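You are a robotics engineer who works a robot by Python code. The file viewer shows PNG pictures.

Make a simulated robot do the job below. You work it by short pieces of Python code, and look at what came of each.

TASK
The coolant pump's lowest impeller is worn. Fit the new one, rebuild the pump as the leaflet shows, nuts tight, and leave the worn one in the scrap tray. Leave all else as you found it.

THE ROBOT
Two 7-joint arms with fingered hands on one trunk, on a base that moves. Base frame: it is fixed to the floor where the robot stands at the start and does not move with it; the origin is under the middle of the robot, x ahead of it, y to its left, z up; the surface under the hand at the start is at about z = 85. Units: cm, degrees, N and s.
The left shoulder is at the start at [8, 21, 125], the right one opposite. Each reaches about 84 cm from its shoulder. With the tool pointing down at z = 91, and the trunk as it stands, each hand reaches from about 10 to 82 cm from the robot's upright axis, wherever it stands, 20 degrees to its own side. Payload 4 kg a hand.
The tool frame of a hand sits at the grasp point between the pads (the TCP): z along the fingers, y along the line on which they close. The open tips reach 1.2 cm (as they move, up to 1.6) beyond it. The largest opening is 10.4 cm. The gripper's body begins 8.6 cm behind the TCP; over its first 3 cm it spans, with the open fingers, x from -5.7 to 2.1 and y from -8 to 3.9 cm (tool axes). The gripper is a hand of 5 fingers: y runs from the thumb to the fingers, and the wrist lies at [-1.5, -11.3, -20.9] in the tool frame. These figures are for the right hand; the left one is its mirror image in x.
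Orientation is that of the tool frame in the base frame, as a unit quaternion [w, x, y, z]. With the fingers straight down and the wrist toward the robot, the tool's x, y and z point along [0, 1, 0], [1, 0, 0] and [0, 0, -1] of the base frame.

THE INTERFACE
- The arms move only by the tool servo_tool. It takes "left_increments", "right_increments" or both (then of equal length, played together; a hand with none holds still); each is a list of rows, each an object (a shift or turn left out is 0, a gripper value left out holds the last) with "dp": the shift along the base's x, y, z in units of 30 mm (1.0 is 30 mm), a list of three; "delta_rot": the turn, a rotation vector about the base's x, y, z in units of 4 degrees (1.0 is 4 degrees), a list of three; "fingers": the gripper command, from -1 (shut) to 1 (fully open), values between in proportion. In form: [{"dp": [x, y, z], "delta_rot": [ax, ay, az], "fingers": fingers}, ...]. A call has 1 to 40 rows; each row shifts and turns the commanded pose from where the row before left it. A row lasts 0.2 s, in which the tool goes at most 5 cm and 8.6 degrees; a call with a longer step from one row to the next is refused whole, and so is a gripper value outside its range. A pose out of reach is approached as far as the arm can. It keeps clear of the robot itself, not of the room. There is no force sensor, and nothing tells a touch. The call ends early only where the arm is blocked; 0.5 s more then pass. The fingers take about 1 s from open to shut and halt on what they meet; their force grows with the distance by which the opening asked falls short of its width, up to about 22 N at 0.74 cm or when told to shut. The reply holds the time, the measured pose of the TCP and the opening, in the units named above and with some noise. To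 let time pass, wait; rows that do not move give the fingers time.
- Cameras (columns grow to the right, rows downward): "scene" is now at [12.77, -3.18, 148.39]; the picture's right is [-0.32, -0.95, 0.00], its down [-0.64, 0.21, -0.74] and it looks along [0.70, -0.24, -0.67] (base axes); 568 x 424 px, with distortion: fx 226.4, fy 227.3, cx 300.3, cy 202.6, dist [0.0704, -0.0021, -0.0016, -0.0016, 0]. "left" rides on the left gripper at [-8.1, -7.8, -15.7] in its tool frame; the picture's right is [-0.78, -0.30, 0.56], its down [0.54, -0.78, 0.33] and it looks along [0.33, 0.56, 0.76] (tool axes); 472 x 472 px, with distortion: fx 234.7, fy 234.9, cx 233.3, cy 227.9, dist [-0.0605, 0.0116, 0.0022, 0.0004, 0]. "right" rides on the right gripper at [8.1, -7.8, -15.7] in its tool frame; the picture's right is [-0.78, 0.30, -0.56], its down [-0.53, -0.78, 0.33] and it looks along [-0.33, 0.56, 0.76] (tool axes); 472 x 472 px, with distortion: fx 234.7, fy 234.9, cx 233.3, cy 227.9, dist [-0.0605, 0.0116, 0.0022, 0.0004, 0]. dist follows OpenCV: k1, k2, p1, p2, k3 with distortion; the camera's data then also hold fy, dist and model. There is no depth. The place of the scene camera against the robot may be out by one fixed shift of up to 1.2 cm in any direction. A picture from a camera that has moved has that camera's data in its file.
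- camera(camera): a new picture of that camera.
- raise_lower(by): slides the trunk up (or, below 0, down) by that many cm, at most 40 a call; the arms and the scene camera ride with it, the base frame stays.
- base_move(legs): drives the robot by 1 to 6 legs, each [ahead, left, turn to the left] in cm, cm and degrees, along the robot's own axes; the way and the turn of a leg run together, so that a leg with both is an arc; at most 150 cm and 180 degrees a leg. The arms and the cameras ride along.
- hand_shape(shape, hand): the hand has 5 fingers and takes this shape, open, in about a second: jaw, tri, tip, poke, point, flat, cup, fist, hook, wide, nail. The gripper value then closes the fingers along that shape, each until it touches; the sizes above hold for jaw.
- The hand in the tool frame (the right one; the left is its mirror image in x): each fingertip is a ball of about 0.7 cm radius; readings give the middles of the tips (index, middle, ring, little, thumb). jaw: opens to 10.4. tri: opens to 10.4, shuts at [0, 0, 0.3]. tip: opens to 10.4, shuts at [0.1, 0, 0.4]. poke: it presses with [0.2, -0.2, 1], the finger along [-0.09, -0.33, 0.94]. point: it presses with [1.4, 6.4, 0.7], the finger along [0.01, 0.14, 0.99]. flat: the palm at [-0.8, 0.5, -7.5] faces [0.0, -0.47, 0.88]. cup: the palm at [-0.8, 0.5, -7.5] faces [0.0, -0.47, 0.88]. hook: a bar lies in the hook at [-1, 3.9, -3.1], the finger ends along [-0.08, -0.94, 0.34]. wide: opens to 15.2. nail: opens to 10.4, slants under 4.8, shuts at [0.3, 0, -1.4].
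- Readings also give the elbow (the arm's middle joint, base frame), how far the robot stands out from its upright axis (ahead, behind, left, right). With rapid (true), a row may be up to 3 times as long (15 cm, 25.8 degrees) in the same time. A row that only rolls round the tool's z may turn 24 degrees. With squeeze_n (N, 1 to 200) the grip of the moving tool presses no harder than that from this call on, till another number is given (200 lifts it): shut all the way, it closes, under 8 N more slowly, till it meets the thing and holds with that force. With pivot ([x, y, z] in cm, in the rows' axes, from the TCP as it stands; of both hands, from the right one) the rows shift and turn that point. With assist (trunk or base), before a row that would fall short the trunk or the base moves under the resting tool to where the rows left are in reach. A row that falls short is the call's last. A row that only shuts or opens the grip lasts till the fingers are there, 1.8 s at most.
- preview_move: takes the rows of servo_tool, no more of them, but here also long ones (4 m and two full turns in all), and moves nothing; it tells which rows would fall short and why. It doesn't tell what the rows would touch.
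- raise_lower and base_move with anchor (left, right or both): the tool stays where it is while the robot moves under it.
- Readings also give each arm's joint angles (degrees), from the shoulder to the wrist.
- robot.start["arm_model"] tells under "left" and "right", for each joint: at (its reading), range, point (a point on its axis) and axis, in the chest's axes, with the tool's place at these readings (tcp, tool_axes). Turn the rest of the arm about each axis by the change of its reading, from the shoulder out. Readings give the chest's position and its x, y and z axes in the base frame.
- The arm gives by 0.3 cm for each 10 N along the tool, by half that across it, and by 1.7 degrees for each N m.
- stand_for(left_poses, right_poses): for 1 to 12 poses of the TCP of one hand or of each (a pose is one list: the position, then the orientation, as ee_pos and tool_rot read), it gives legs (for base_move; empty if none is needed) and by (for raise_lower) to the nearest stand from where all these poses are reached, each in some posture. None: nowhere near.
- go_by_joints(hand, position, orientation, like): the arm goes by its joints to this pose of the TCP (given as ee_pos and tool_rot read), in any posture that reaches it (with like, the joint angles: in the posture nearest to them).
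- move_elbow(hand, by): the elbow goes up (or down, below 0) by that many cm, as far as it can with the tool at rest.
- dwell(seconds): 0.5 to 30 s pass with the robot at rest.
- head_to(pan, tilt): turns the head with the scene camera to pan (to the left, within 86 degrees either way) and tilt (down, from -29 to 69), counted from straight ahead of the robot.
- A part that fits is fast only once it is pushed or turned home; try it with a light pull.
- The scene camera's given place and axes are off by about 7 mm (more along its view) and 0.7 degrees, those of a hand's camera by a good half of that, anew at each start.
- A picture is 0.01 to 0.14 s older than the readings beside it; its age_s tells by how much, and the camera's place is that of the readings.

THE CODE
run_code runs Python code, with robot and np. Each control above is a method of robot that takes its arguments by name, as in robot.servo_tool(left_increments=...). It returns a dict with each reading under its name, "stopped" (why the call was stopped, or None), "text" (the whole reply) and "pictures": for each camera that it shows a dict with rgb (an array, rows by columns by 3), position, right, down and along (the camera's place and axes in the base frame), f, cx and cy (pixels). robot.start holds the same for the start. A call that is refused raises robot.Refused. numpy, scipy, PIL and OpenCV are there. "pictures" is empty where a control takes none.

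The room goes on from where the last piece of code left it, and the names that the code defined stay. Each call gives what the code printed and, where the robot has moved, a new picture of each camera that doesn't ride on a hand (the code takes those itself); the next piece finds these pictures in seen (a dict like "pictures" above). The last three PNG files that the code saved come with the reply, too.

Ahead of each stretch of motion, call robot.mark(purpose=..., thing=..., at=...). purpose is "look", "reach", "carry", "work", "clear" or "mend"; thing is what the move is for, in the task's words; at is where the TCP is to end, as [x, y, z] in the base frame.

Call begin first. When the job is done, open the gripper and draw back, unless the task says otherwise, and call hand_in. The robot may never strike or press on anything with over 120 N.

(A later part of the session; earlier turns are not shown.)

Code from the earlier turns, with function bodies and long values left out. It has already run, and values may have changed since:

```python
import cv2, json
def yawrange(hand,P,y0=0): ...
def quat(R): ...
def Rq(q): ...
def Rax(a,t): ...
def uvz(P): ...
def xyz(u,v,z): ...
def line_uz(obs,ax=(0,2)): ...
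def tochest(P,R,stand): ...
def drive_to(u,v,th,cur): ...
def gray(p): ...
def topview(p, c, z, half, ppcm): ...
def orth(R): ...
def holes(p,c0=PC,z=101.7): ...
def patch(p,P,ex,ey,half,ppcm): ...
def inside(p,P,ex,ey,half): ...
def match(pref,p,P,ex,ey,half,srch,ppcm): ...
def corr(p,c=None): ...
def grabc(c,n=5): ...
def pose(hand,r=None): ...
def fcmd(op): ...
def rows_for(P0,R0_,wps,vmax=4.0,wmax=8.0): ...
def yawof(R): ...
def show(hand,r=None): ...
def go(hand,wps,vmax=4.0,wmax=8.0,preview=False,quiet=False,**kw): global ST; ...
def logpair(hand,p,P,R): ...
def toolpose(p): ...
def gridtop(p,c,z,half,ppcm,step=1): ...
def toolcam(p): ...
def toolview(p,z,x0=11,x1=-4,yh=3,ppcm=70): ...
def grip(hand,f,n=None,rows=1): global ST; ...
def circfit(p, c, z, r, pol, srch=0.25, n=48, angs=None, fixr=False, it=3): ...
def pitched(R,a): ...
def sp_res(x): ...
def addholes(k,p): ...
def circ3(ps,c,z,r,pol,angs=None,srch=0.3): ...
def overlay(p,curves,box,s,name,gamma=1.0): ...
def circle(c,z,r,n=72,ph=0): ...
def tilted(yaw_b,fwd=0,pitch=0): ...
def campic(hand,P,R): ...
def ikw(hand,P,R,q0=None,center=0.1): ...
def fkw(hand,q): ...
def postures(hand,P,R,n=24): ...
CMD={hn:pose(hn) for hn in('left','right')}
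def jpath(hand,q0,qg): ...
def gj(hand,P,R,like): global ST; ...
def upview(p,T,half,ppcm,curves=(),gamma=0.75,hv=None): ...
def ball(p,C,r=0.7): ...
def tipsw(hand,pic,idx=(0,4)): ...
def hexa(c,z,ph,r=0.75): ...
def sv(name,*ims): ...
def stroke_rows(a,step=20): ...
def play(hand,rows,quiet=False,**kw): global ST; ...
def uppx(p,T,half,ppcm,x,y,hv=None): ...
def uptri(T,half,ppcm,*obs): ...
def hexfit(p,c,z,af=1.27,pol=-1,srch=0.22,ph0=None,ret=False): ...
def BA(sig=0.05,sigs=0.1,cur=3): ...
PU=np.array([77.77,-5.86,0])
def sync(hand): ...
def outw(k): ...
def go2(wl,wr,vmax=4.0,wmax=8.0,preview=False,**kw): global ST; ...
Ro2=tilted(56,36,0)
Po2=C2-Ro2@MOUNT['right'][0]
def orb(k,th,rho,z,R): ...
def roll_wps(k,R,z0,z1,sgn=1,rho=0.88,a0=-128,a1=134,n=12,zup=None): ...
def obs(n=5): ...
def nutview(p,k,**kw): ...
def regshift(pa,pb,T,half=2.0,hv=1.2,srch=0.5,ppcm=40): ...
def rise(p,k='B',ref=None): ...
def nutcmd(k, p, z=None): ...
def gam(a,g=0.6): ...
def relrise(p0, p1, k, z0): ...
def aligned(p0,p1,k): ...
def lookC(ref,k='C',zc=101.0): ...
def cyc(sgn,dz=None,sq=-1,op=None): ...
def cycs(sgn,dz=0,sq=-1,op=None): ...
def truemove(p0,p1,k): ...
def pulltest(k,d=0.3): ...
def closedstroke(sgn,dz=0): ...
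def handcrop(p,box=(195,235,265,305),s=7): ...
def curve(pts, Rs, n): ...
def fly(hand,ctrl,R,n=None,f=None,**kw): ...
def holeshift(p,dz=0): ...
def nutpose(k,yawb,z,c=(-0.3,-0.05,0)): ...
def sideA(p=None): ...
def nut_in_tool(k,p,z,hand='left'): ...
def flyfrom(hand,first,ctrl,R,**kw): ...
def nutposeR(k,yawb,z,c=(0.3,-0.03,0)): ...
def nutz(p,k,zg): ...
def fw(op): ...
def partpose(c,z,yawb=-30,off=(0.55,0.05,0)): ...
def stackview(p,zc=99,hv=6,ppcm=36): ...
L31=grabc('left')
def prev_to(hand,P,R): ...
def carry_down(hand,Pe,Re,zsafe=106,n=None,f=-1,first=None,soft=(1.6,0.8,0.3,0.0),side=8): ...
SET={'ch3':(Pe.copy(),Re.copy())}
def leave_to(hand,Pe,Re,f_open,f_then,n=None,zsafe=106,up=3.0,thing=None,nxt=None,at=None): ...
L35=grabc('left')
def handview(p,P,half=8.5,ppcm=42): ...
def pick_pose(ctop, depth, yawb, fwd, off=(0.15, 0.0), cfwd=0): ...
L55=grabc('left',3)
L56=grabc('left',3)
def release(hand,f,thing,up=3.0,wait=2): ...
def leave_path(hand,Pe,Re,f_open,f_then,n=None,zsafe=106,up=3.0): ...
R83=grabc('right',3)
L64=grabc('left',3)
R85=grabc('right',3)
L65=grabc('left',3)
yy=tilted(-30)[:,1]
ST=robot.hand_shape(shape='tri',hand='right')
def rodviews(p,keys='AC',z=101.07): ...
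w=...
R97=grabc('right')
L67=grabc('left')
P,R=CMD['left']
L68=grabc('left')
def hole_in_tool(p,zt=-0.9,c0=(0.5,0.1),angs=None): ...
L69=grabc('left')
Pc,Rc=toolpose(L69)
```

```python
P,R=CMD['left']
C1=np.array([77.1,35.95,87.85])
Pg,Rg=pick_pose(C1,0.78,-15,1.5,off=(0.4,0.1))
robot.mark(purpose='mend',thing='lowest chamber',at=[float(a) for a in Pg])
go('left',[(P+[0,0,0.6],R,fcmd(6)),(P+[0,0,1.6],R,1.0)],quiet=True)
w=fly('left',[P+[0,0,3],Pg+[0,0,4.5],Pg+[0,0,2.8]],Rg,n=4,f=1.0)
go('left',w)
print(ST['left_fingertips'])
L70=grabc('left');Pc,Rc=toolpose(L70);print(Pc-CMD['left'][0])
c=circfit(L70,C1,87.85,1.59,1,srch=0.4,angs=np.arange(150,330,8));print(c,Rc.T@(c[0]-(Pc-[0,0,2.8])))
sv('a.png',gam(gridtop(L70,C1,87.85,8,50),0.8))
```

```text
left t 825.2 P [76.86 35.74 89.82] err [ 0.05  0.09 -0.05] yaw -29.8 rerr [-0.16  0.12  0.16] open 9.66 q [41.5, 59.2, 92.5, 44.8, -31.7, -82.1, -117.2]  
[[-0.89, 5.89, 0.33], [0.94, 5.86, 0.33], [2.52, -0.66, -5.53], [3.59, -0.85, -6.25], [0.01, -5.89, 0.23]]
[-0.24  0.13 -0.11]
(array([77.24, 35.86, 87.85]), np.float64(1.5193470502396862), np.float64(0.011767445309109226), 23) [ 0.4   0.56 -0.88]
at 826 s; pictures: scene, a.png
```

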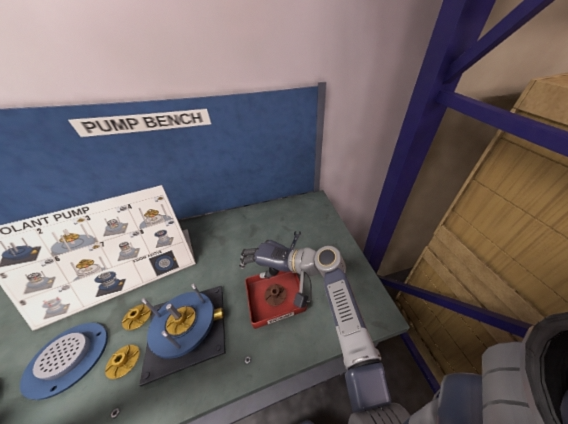

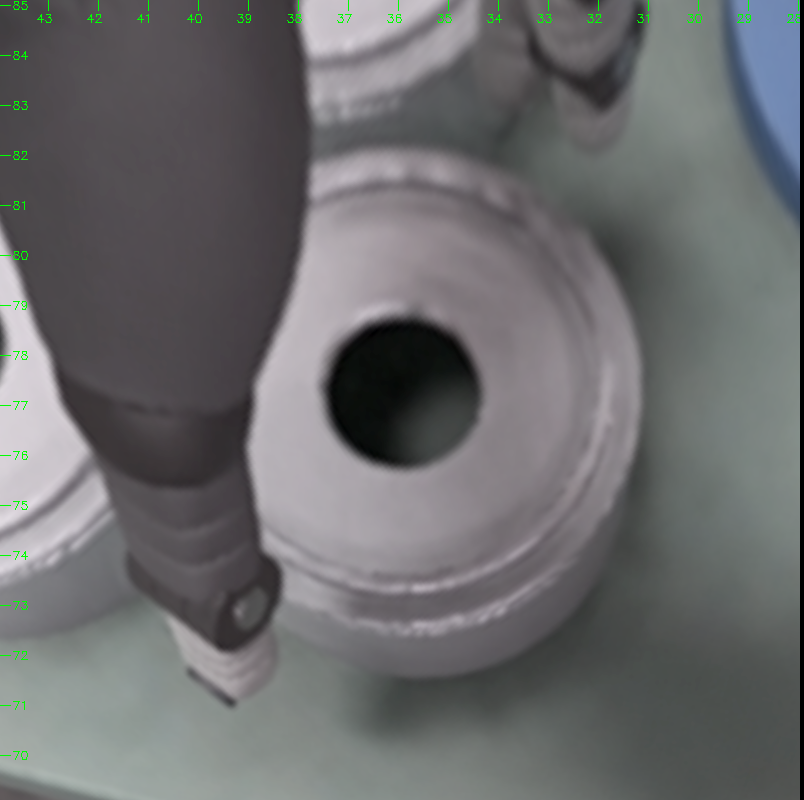

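```python
Pg=Pg+Rg@np.array([0,0.42,0])*[1,1,0]+[0,0,0.15]
go('left',[(Pg+[0,0,1.9],Rg,1.0),(Pg+[0,0,0.8],Rg,1.0),(Pg,Rg,1.0)],quiet=True)
print(ST['left_fingertips'])
grip('left',-1,200)
play('left',[{'dp':[0,0,0],'fingers':-1.0}]*3,quiet=True)
print(ST['left_fingertips'],ST['left_opening'])
L71=grabc('left',3);Pc,Rc=toolpose(L71);print(Pc-Pg)
sv('a.png',*[cv2.resize(gam(p['rgb'][190:360,160:330],0.7),None,fx=4,fy=4,interpolation=cv2.INTER_CUBIC) for p in (L56,L71)])
```

```text
[[-0.89, 5.89, 0.33], [0.94, 5.86, 0.33], [2.52, -0.66, -5.53], [3.59, -0.85, -6.25], [0.01, -5.89, 0.23]]
left t 830.4 P [77.06 35.48 87.18] err [-0.12  0.04 -0.04] yaw -29.8 rerr [0.   0.07 0.16] open 8.87 q [43.7, 57.5, 93.6, 39.1, -32.4, -77.5, -117.6]  
[-0.88, 5.16, 0.38] [-0.09, -4.98, 0.28]
[[-0.88, 5.16, 0.38], [0.93, 5.35, 0.37], [2.51, -0.61, -6.46], [3.73, -0.58, -6.94], [-0.09, -4.98, 0.28]] 8.85
[-0.31  0.05  0.  ]
at 831 s; pictures: scene, a.png
```

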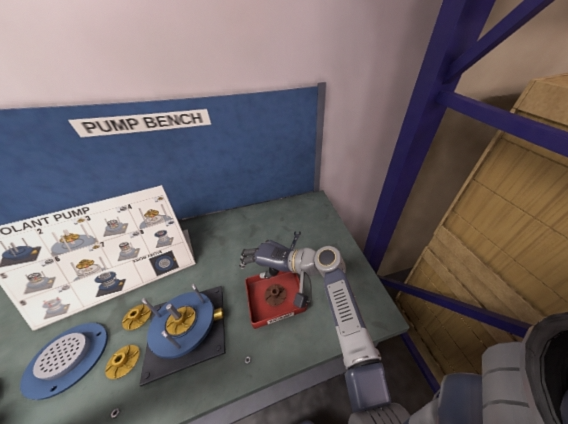

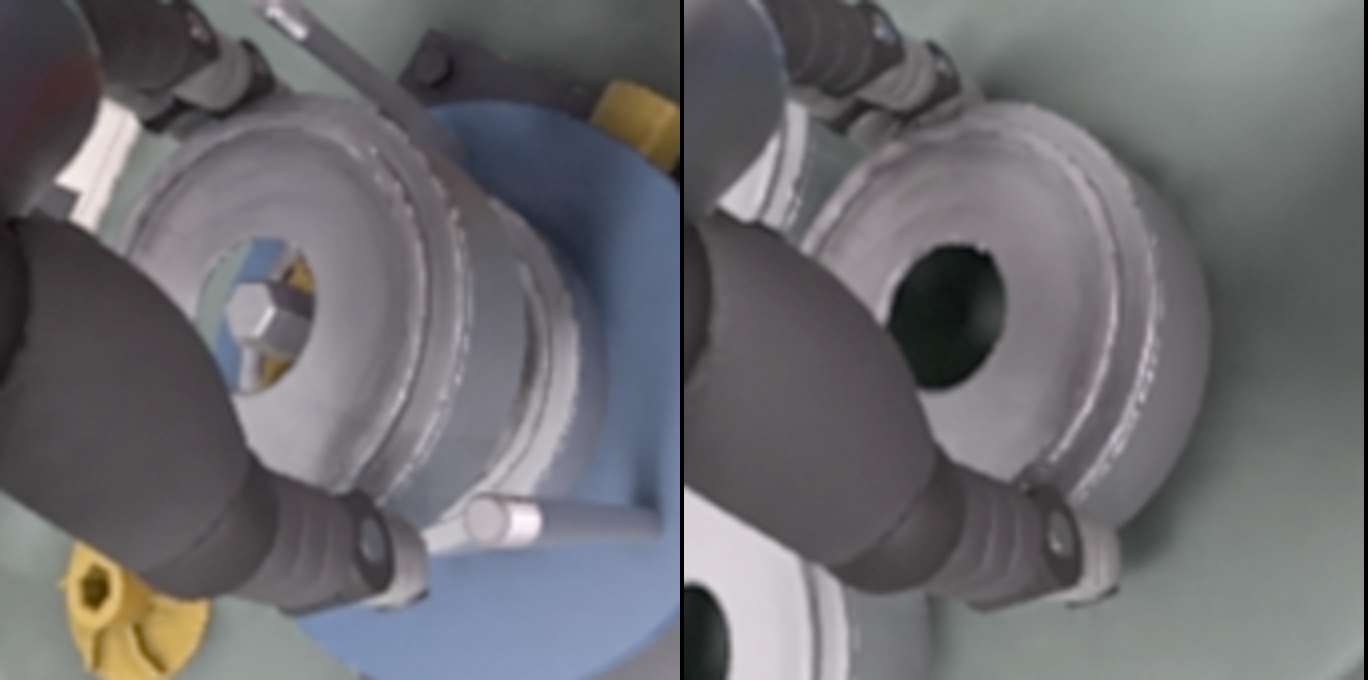

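```python
def tipsy(hand='left'): t=np.array(ST[hand+'_fingertips']);return t[[0,1,4],1]
def test_lift(hand='left',h=1.6):
    P,R=CMD[hand];t0=tipsy(hand)
    go(hand,[(P+[0,0,0.6],R,-1,0.3),(P+[0,0,h],R,-1,0.5)],quiet=True)
    t1=tipsy(hand);print('tips',t0,t1)
    return np.abs(t1-t0).max()<0.25 and t1[2]>-5.25
Pe,Re=pick_pose([77.77,-5.86,105.3],0.7,-30,1.5,off=(0.5,0.25));Pe=Pe+[0.15,0,0]
robot.mark(purpose='carry',thing='lowest chamber',at=[float(a) for a in Pe*[1,1,0]+[0,0,92.9]])
ok=test_lift()
L72=grabc('left',3)
d=np.abs(gray(L72)[230:300,200:260]-gray(L71)[230:300,200:260]).mean();print(ok,d)
sv('a.png',*[cv2.resize(gam(p['rgb'][190:360,160:330],0.7),None,fx=4,fy=4,interpolation=cv2.INTER_CUBIC) for p in (L71,L72)])
```

```text
tips [ 5.16  5.35 -4.98] [ 5.16  5.35 -4.98]
True 5.536507936507937
at 833 s; pictures: scene, a.png
```

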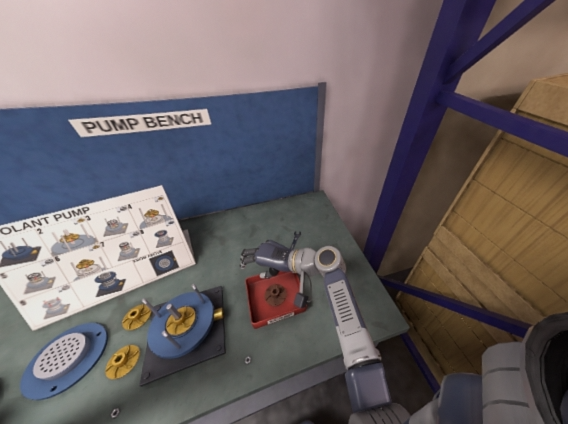

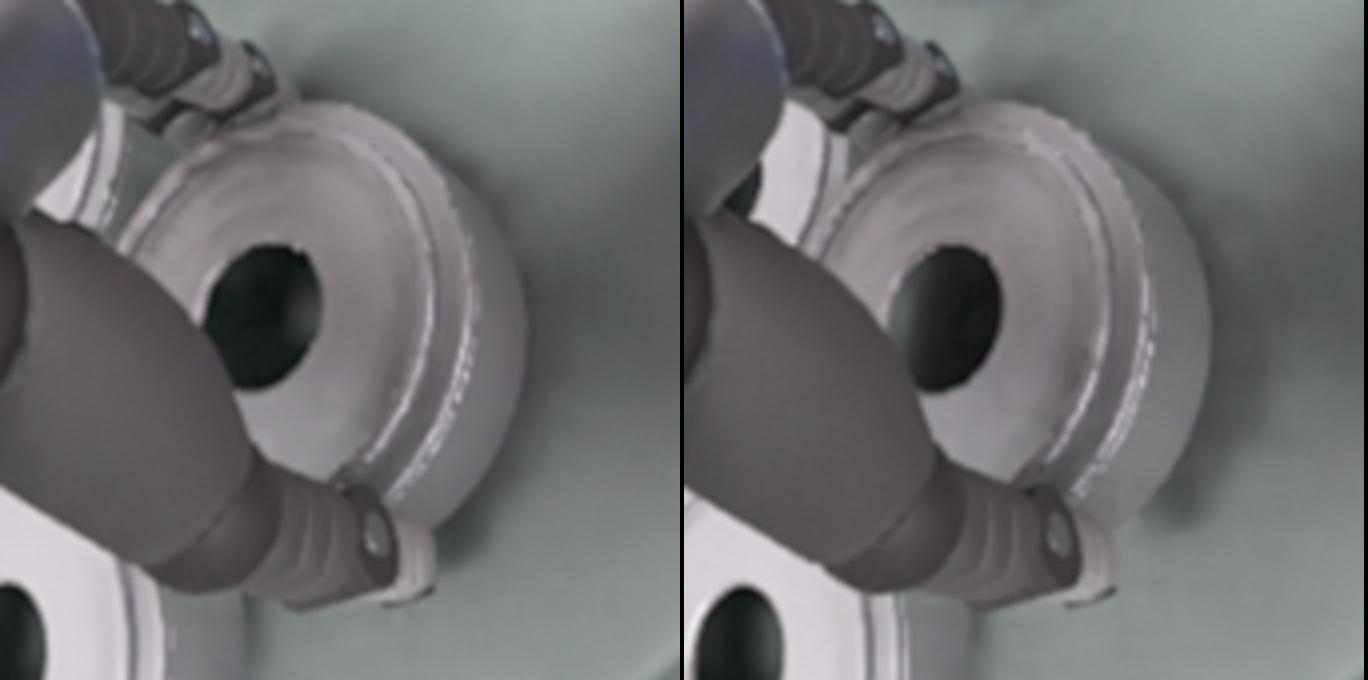

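```python
P,R=CMD['left']
def to_pump(Pe,Re,n=24):
    P,R=CMD['left']
    return fly('left',[P+[0,0,12],(0.6*P+0.4*Pe)*[1,1,0]+[0,0,107],Pe+[0,4,4],Pe+[0,0,2],Pe],Re,n=n,f=-1)
w=to_pump(Pe,Re)
print(np.round([uvz(a[0]) for a in w],1))
go('left',w)
print(tipsy())
L73=grabc('left');R98=grabc('right');Pc,Rc=toolpose(L73);print(Pc,Pc-Pe)
sv('a.png',upview(R98,PU+[0,0,102],8.5,55,hv=6,gamma=0.55),cv2.resize(gam(L73['rgb'][190:360,160:330],0.7),None,fx=4,fy=4,interpolation=cv2.INTER_CUBIC))
sv('b.png',np.vstack([rodviews(p,'AB') for p in (L73,L31,L35)]))
```

```text
[[-11.6  39.6  90. ]
 [-11.5  39.3  91.4]
 [-11.4  38.8  93. ]
 [-11.1  37.8  94.8]
 [-10.7  36.4  96.6]
 [-10.2  34.5  98.3]
 [ -9.6  32.2 100. ]
 [ -8.8  29.4 101.6]
 [ -7.9  26.2 103. ]
 [ -7.   22.8 104.1]
 [ -6.   19.3 105.1]
 [ -5.1  15.8 105.8]
 [ -4.2  12.6 106.3]
 [ -3.4   9.6 106.6]
 [ -2.7   7.  106.7]
 [ -2.1   4.8 106.7]
 [ -1.6   3.1 106.5]
 [ -1.2   1.8 106.3]
 [ -1.    0.8 106. ]
 [ -0.8   0.3 105.7]
 [ -0.7  -0.1 105.3]
 [ -0.7  -0.3 105. ]
 [ -0.7  -0.4 104.8]
 [ -0.7  -0.4 104.6]]
left t 838.3 P [ 77.34  -6.3  104.55] err [-0.05 -0.26 -0.04] yaw -44.9 rerr [0.07 0.15 0.07] open 8.85 q [-44.7, 74.8, 104.3, 105.5, -32.8, -85.9, -99.6]  
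[ 5.23  5.35 -4.94]
[ 77.16  -6.11 104.57] [-0.23 -0.07 -0.02]
at 838 s; pictures: scene, a.png, b.png
```

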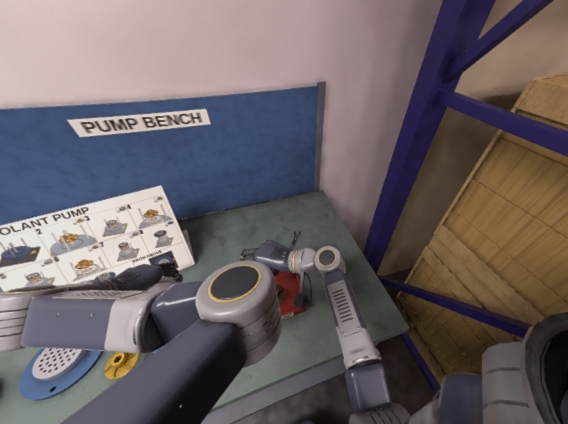

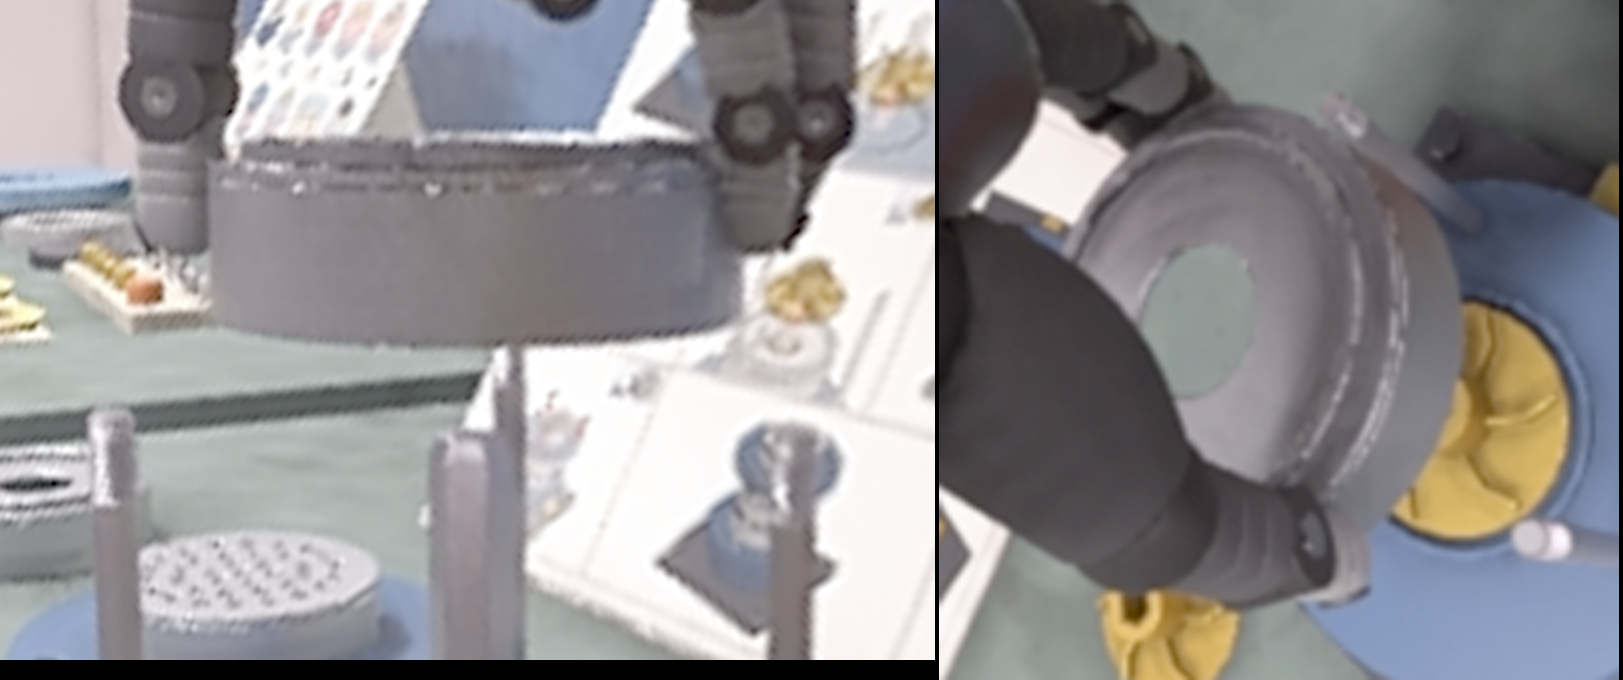

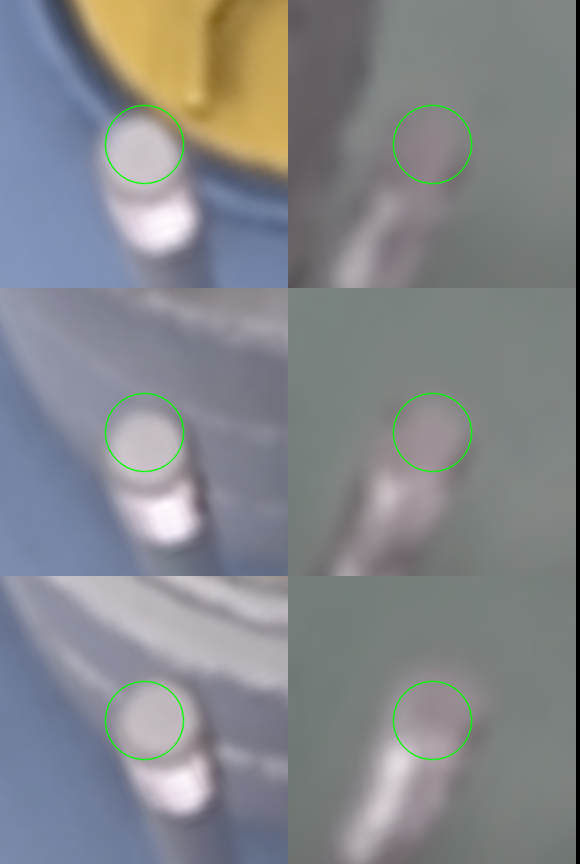

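```python
P,R=CMD['left'];xx=tilted(-30)[:,0]
P1=P-0.15*yy+0.1*xx;P1[2]=94.6
go('left',[(P1+[0,0,8.5],R,-1),(P1+[0,0,1.5],R,-1,1.4),(P1,R,-1,0.8)])
print(tipsy())
L74=grabc('left');R99=grabc('right');Pc,Rc=toolpose(L74);print(Pc,Pc-P1)
sv('a.png',upview(R99,PU+[0,0,95],8.5,60,hv=6,gamma=0.5),cv2.resize(gam(L74['rgb'][190:360,160:330],0.7),None,fx=4,fy=4,interpolation=cv2.INTER_CUBIC))
sv('b.png',gam(gridtop(L74,PU,Pc[2]+0.65,6,70),0.7),np.vstack([rodviews(L74,'A'),rodviews(L74,'B')]))
```

```text
left t 840.4 P [77.31 -5.75 94.53] err [-0.04  0.11 -0.07] yaw -44.9 rerr [0.07 0.15 0.07] open 8.85 q [-42.7, 65.2, 115.3, 95.0, -21.4, -76.5, -106.0]  
[ 5.23  5.35 -4.94]
[77.09 -5.79 94.76] [-0.27  0.07  0.16]
at 840 s; pictures: scene, a.png, b.png
```

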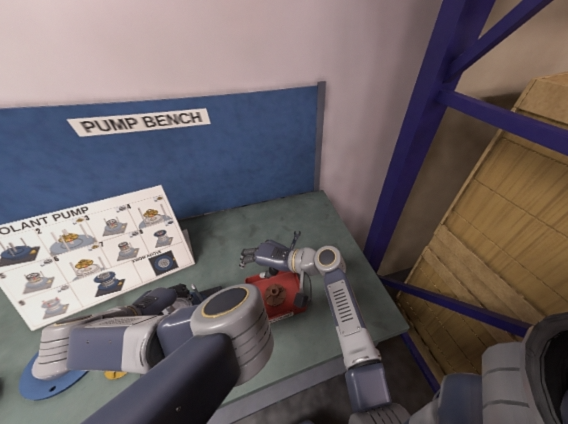

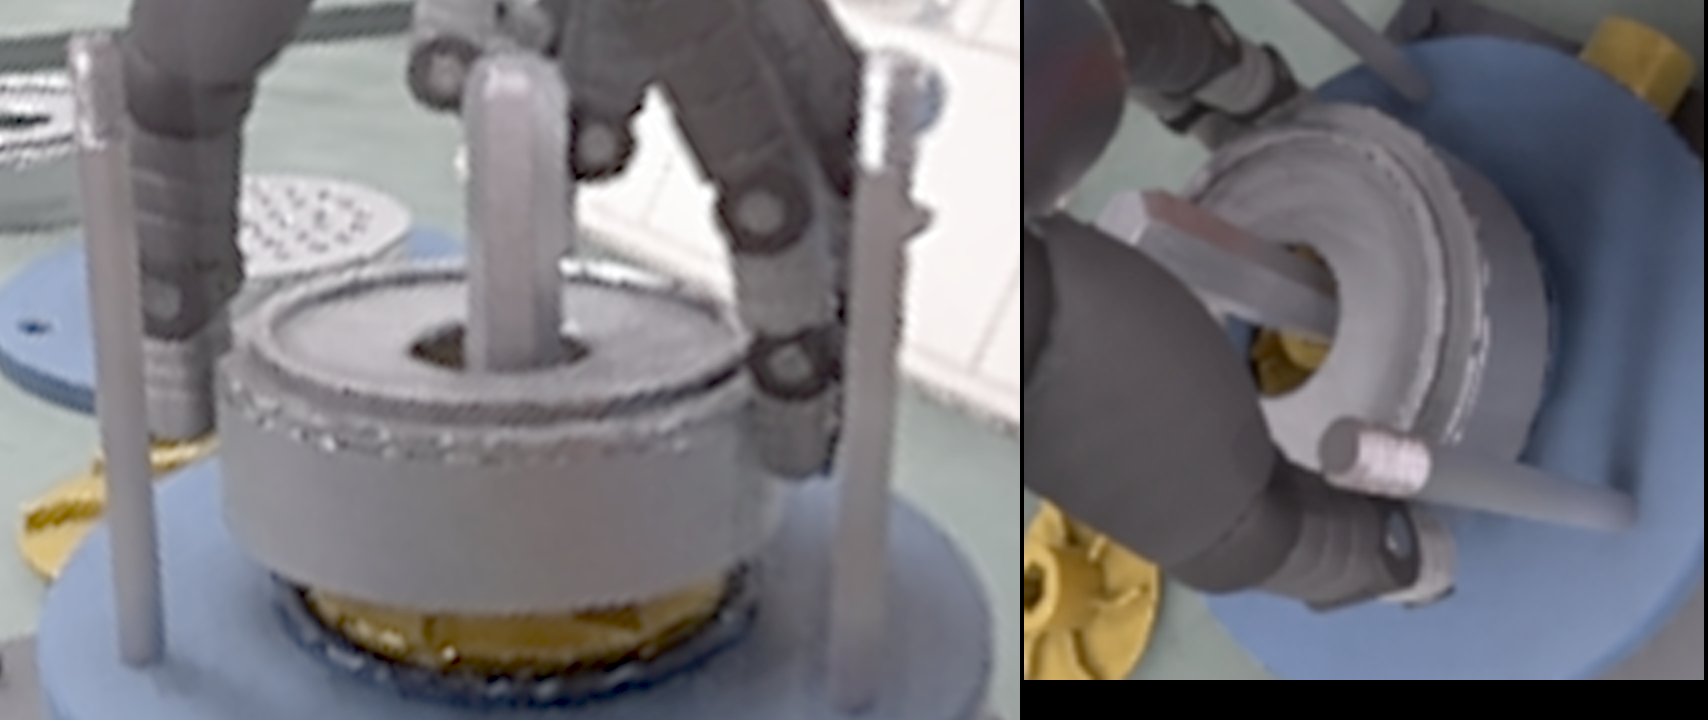

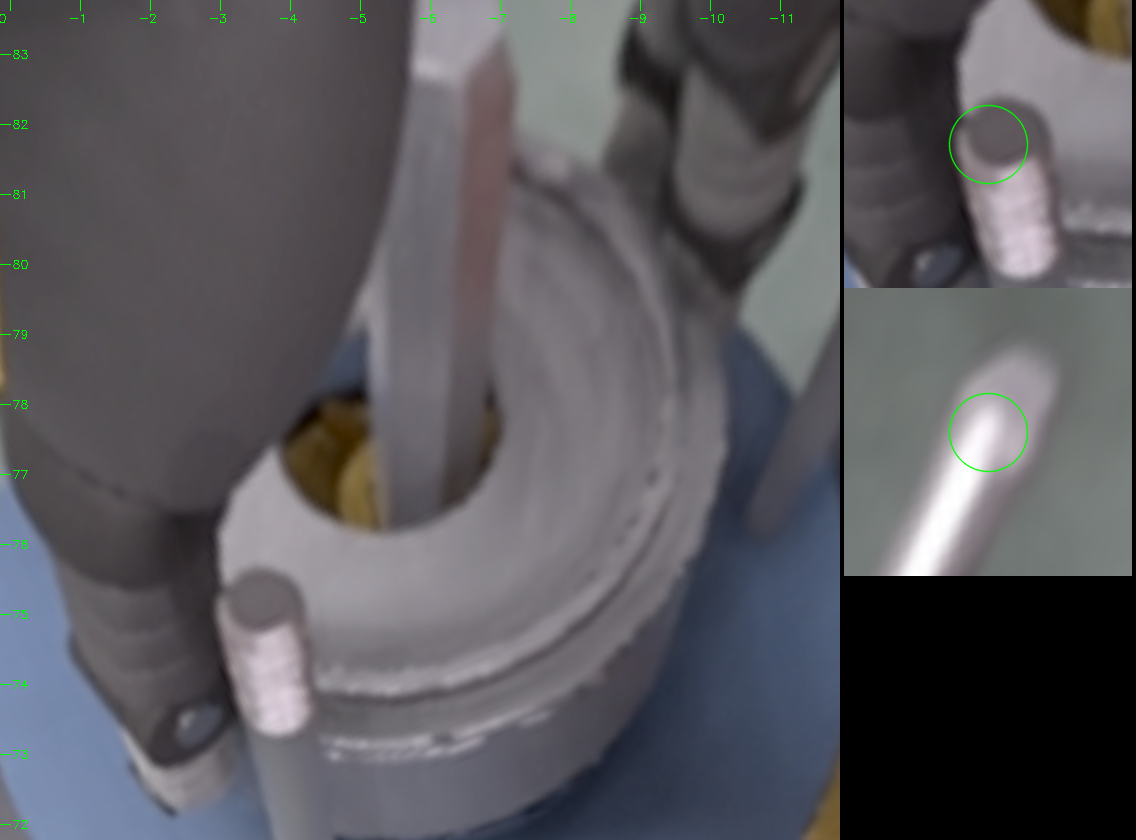

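```python
P,R=CMD['left']
P2=P+0.32*yy-0.17*xx
go('left',[(P2+[0,0,-0.5],R,-1),(P2+[0,0,-1.0],R,-1),(P2+[0,0,-1.75],R,-1,0.25)])
print(tipsy())
L75=grabc('left',3);R100=grabc('right');Pc,Rc=toolpose(L75);print(Pc,Pc-CMD['left'][0])
sv('a.png',np.vstack([upview(p,PU+[0,0,94],8.5,55,hv=4.5,gamma=0.5) for p in (R85,R100)]),cv2.resize(gam(L75['rgb'][190:360,160:330],0.7),None,fx=4,fy=4,interpolation=cv2.INTER_CUBIC))
```

```text
left t 841.5 P [77.38 -6.17 93.2 ] err [-0.08  0.04  0.35] yaw -44.9 rerr [0.07 0.15 0.07] open 8.83 q [-42.9, 63.6, 116.1, 92.3, -19.9, -74.2, -105.9]  
[ 5.07  5.42 -4.95]
[77.02 -6.06 93.23] [-0.44  0.15  0.38]
at 842 s; pictures: scene, a.png
```

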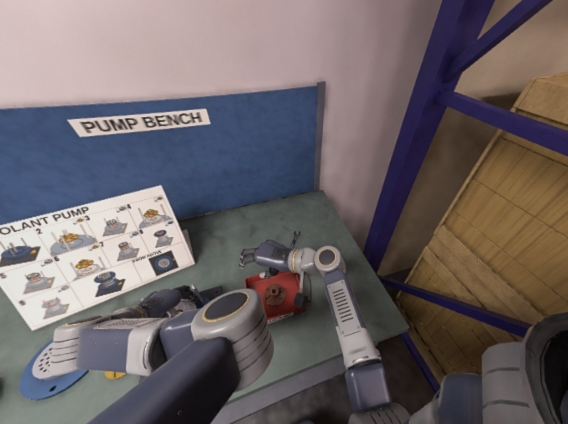

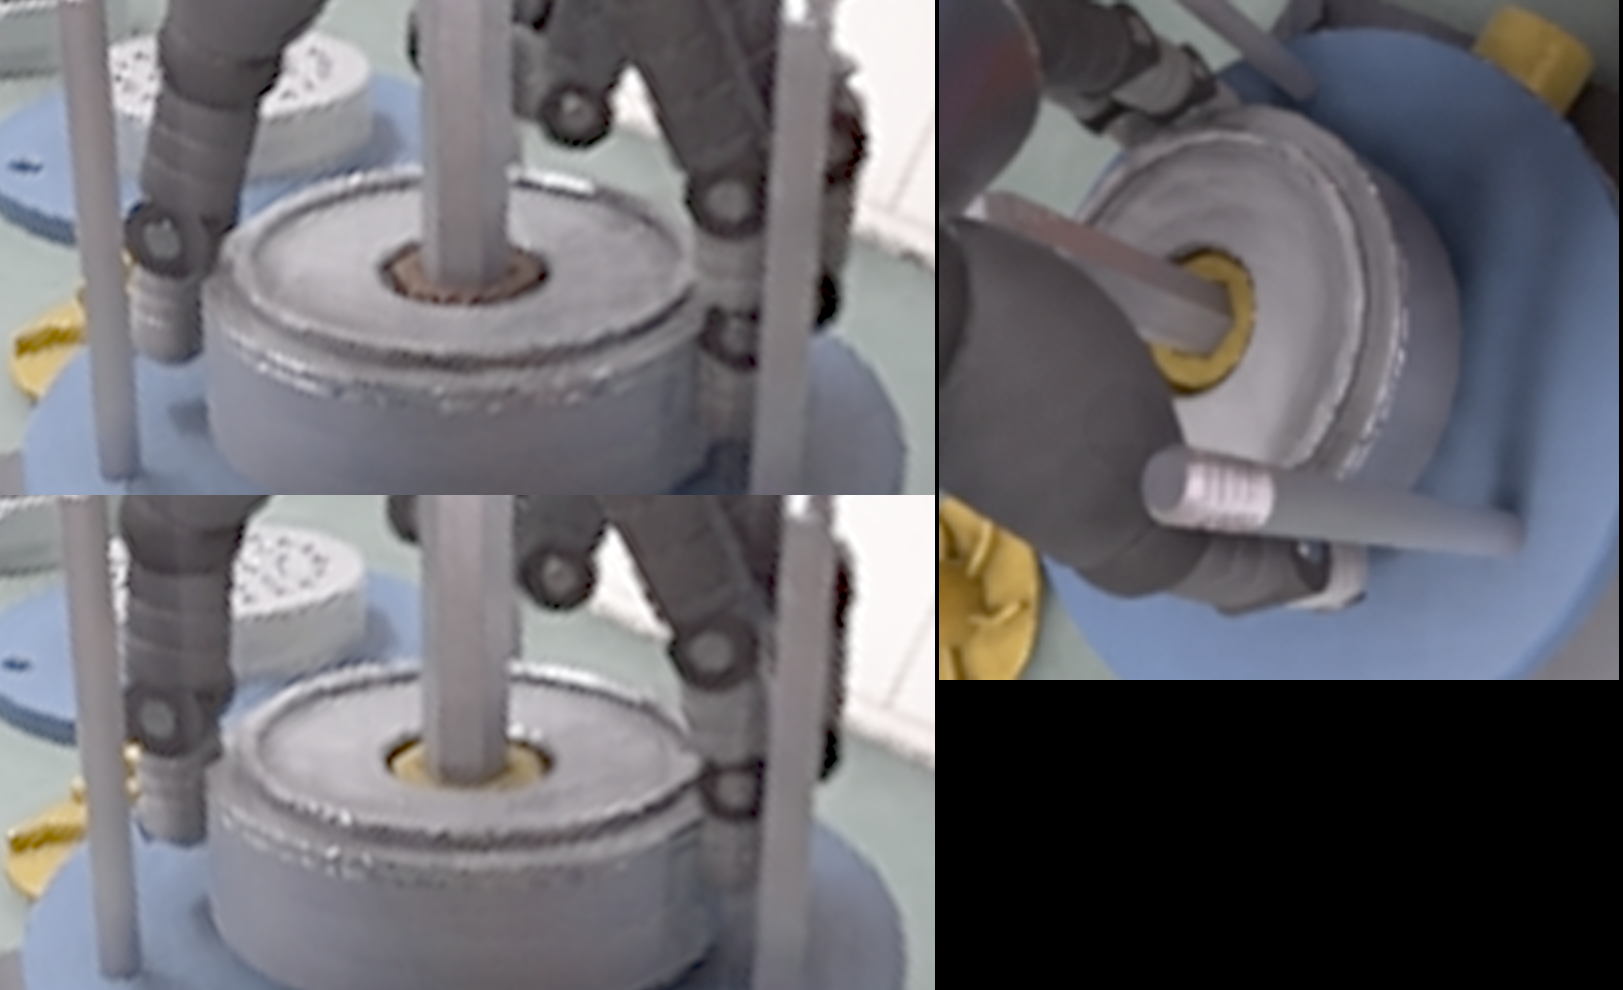

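```python
P,R=CMD['left']
go('left',[(P+[0,0,0.25],R,-1)],quiet=True)
release('left',1.0,'lowest chamber',up=9)
P,R=CMD['left']
go('left',[(P+[0,0,1.0],R,1.0),(P+[0,0,4.5],R,1.0,1.8)],quiet=True)
R101=grabc('right');L76=grabc('left',3)
sv('a.png',np.vstack([upview(p,PU+[0,0,92.5],8.5,60,hv=4.5,gamma=0.5) for p in (R83,R101)]),cv2.resize(gam(L76['rgb'][190:360,160:330],0.7),None,fx=4,fy=4,interpolation=cv2.INTER_CUBIC))
```

```text
released [[-0.92, 5.95, 0.27], [0.79, 5.83, 0.32], [-0.01, -5.97, 0.11]]
at 845 s; pictures: scene, a.png
```

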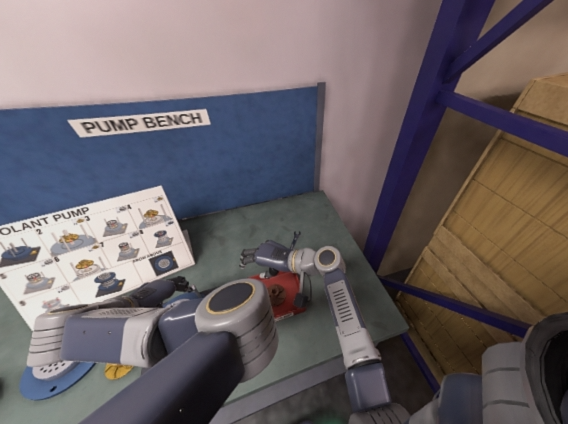

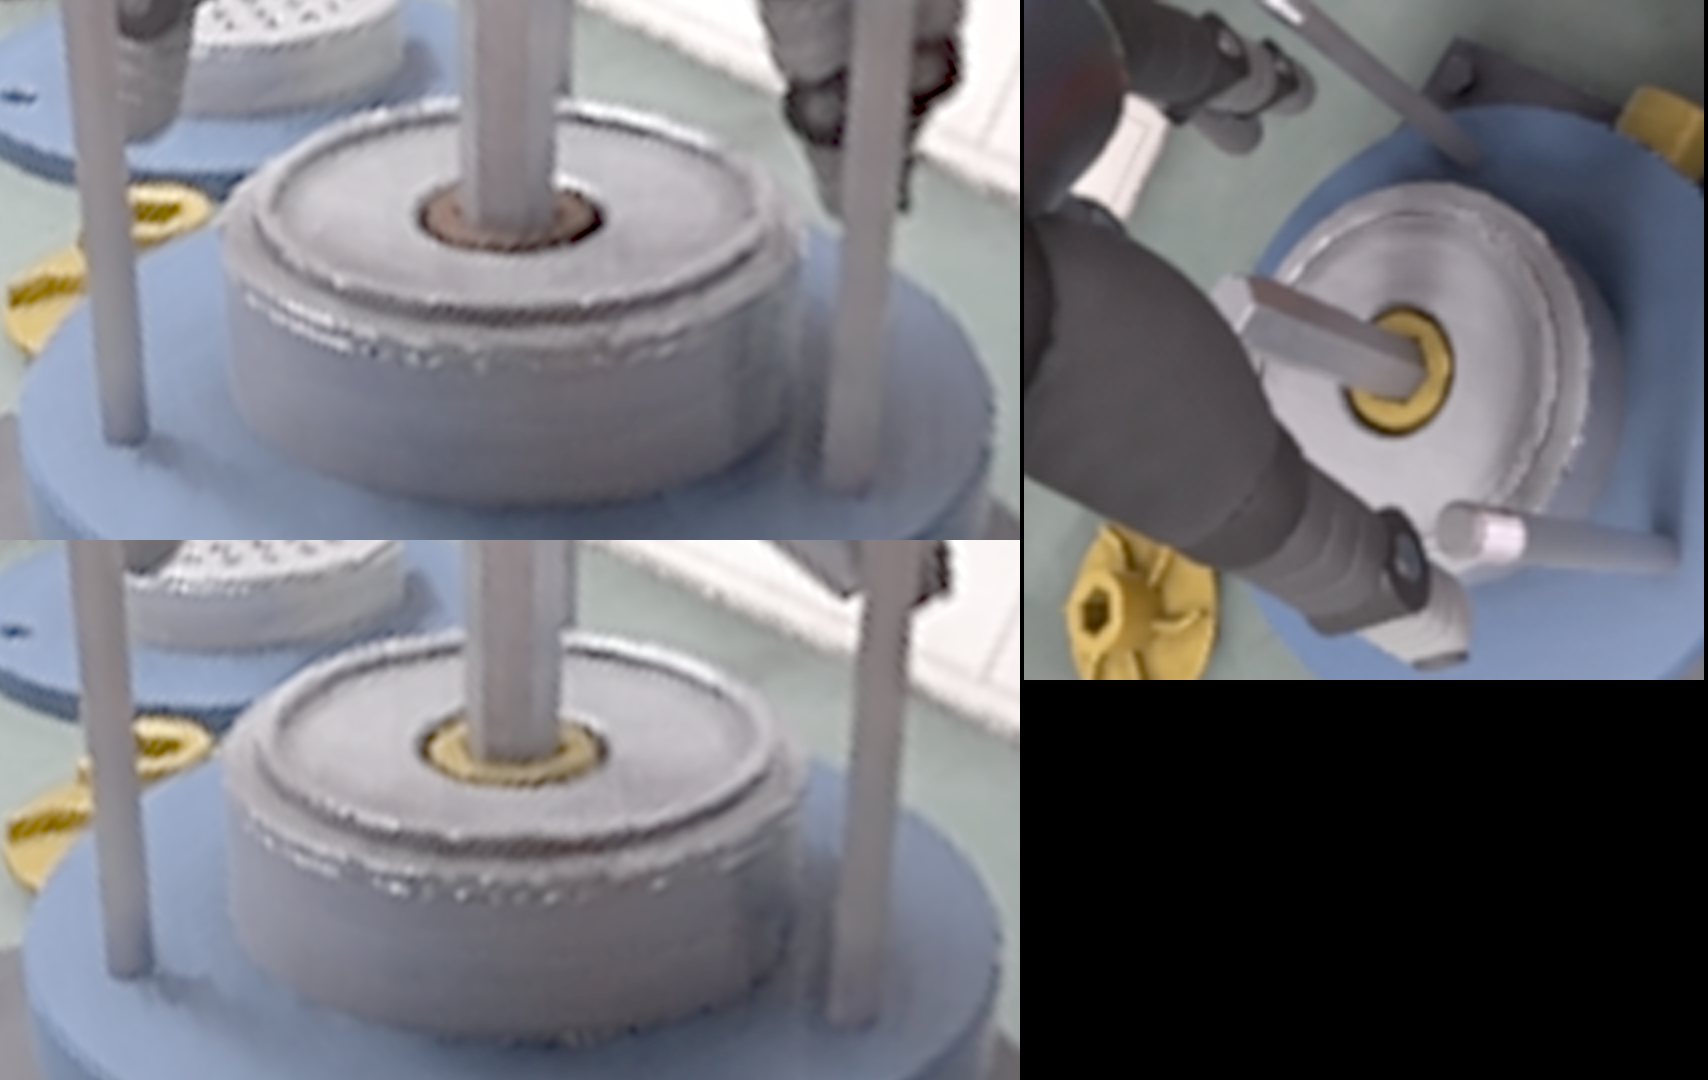

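```python
P,R=CMD['left']
Pg,Rg=SET['im2'];Pg=Pg.copy()
robot.mark(purpose='reach',thing='middle impeller',at=[float(a) for a in Pg])
Pe=Pg+[0,0,3.4]
w=flyfrom('left',[(P*[1,1,0]+[0,0,102.6],R,1.0,2.6)],[P*[1,1,0]+[0,0,106.5],Pe*[1,1,0]+[0,0,107],Pe+[0,0,5],Pe],Rg,n=11,f=fcmd(4.8))
print(np.round([uvz(a[0]) for a in w],1))
go('left',w)
L77=grabc('left');Pc,Rc=toolpose(L77);print(Pc,Pc-Pe)
sv('a.png',gam(gridtop(L77,Pg,87.85,4,100),0.8),gam(gridtop(L76,PU,100.1,2,200),0.8))
```

```text
[[ -0.6  -0.5 102.6]
 [ -0.6  -0.3 103.3]
 [ -0.8   0.7 104.2]
 [ -1.1   2.8 104.8]
 [ -1.6   5.6 104.7]
 [ -2.1   8.7 103.7]
 [ -2.5  11.5 101.8]
 [ -2.8  13.4  99.2]
 [ -3.   14.5  96.4]
 [ -3.1  14.9  93.9]
 [ -3.1  15.   92. ]
 [ -3.1  15.   91. ]]
left t 848.1 P [79.   9.5 91. ] err [-0.04  0.01  0.05] yaw -45.1 rerr [-0.03  0.36 -0.08] open 4.77 q [-11.9, 58.2, 107.6, 79.8, -25.1, -84.9, -117.1]  
[78.77  9.43 90.94] [-0.27 -0.06 -0.01]
at 848 s; pictures: scene, a.png
```

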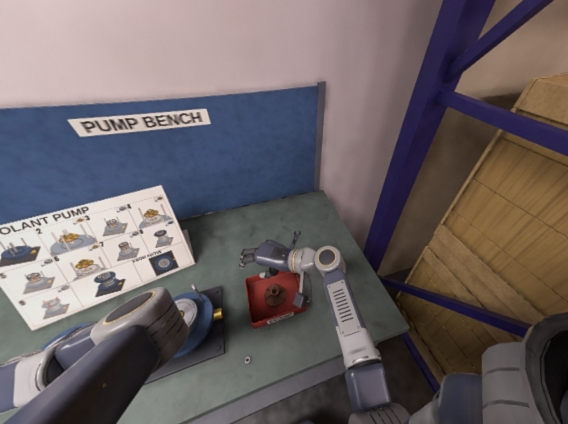

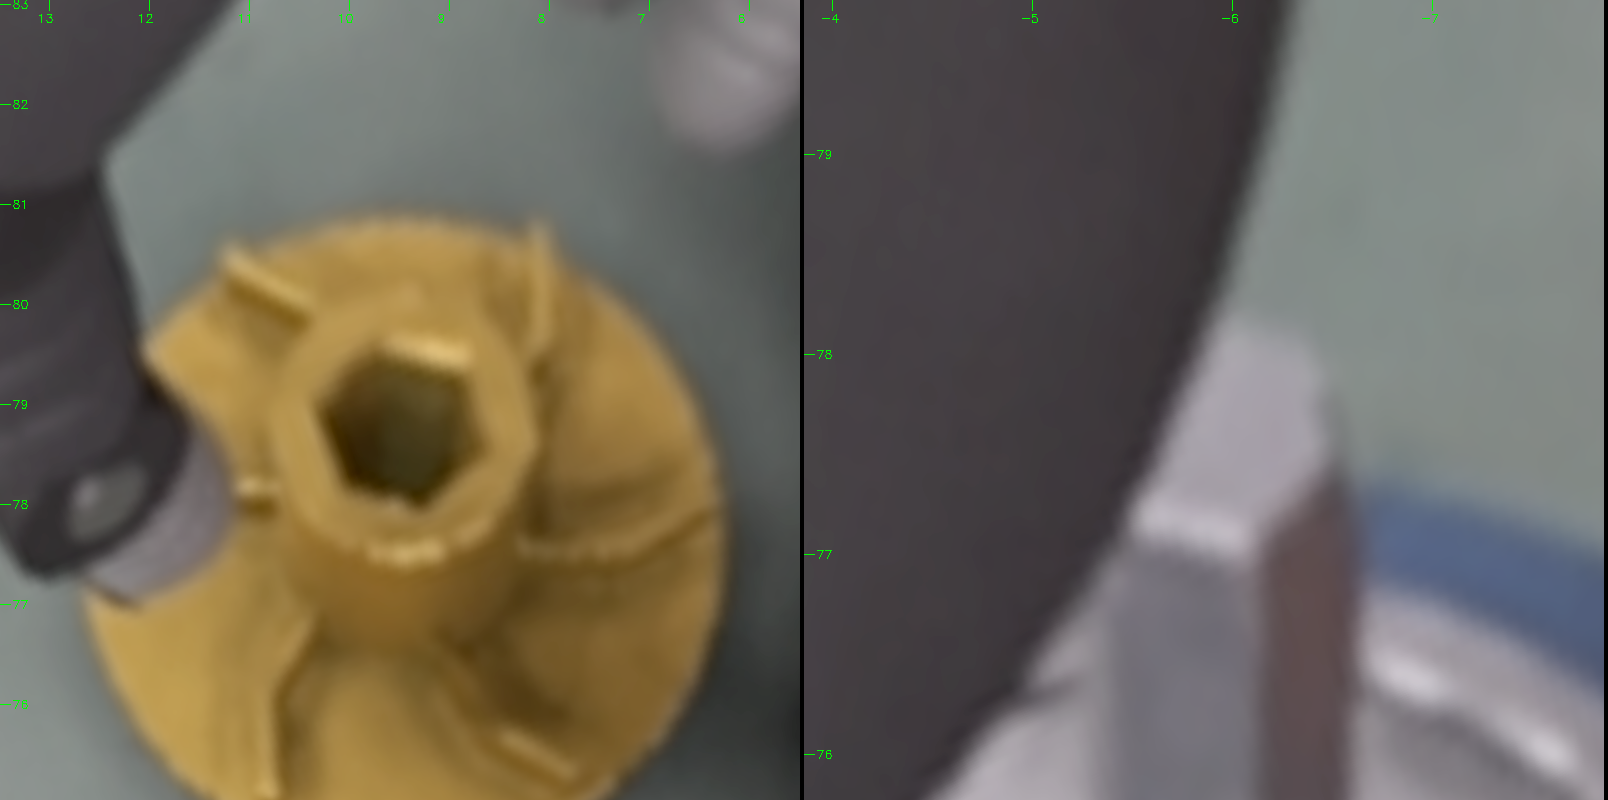

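```python
Pg=Pg-0.08*yy+[0,0,-0.08]
go('left',[(Pg+[0,0,2.0],Rg,fcmd(4.8)),(Pg+[0,0,0.8],Rg,fcmd(4.5)),(Pg,Rg,fcmd(4.2))],quiet=True)
grip('left',-1,15)
assert 1.8<ST['left_opening']<2.8
play('left',[{'dp':[0,0,0],'fingers':-1.0}]*1,quiet=True)
L78=grabc('left',2);print(toolpose(L78)[0])
Pe,Re=partpose(PU,103.6,-27,off=(0,0.1,0));Pe=Pe+[0.15,0,0]
robot.mark(purpose='carry',thing='middle impeller',at=[float(a) for a in Pe*[1,1,0]+[0,0,96.0]])
w=flyfrom('left',[(Pg+[0,0,0.6],Rg,-1),(Pg+[0,0,2],Rg,-1)],[Pg+[0,0,15],Pg*[1,1,0]+[0,0,108],Pe+[0,0,5],Pe],Re,n=14,f=-1)
print(np.round([uvz(a[0]) for a in w],1))
go('left',w)
print(ST['left_fingertips'])
L79=grabc('left');R102=grabc('right');Pc,Rc=toolpose(L79);print(Pc)
sv('a.png',upview(R102,PU+[0,0,101.5],5,90,hv=4,gamma=0.6),gam(gridtop(L79,PU,Pc[2]+0.38,4,90),0.8),np.vstack([rodviews(L79,'A'),rodviews(L79,'B')]))
```

```text
left t 851.4 P [78.92  9.5  87.49] err [-0.07 -0.04  0.02] yaw -45.1 rerr [-0.03  0.36 -0.08] open 1.97 q [-10.2, 54.9, 109.4, 73.8, -22.8, -80.2, -118.7]  
[-0.89, 1.48, 0.42] [-0.16, -1.91, 0.31]
[78.81  9.5  87.42]
[[ -3.2  15.1  88.1]
 [ -3.2  15.1  89.5]
 [ -3.2  15.1  91.3]
 [ -3.1  15.   93.8]
 [ -3.1  14.9  96.5]
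 [ -3.   14.5  99.3]
 [ -2.9  13.6 101.8]
 [ -2.6  12.2 103.8]
 [ -2.3  10.4 105.3]
 [ -1.8   8.1 106.3]
 [ -1.4   5.7 106.6]
 [ -1.    3.5 106.5]
 [ -0.6   1.8 105.9]
 [ -0.4   0.6 105.1]
 [ -0.3   0.1 104.3]
 [ -0.3  -0.  103.6]]
left t 855.9 P [ 77.9   -5.75 103.63] err [0.05 0.04 0.03] yaw -41.8 rerr [-0.06 -0.15  0.16] open 1.98 q [-44.8, 73.9, 104.5, 104.2, -33.0, -82.8, -96.4]  
[[-0.9, 1.41, 0.29], [0.91, 1.71, 0.43], [2.51, -0.36, -6.51], [3.74, -0.54, -7.06], [-0.02, -1.83, 0.21]]
[ 77.75  -5.77 103.51]
at 856 s; pictures: scene, a.png
```

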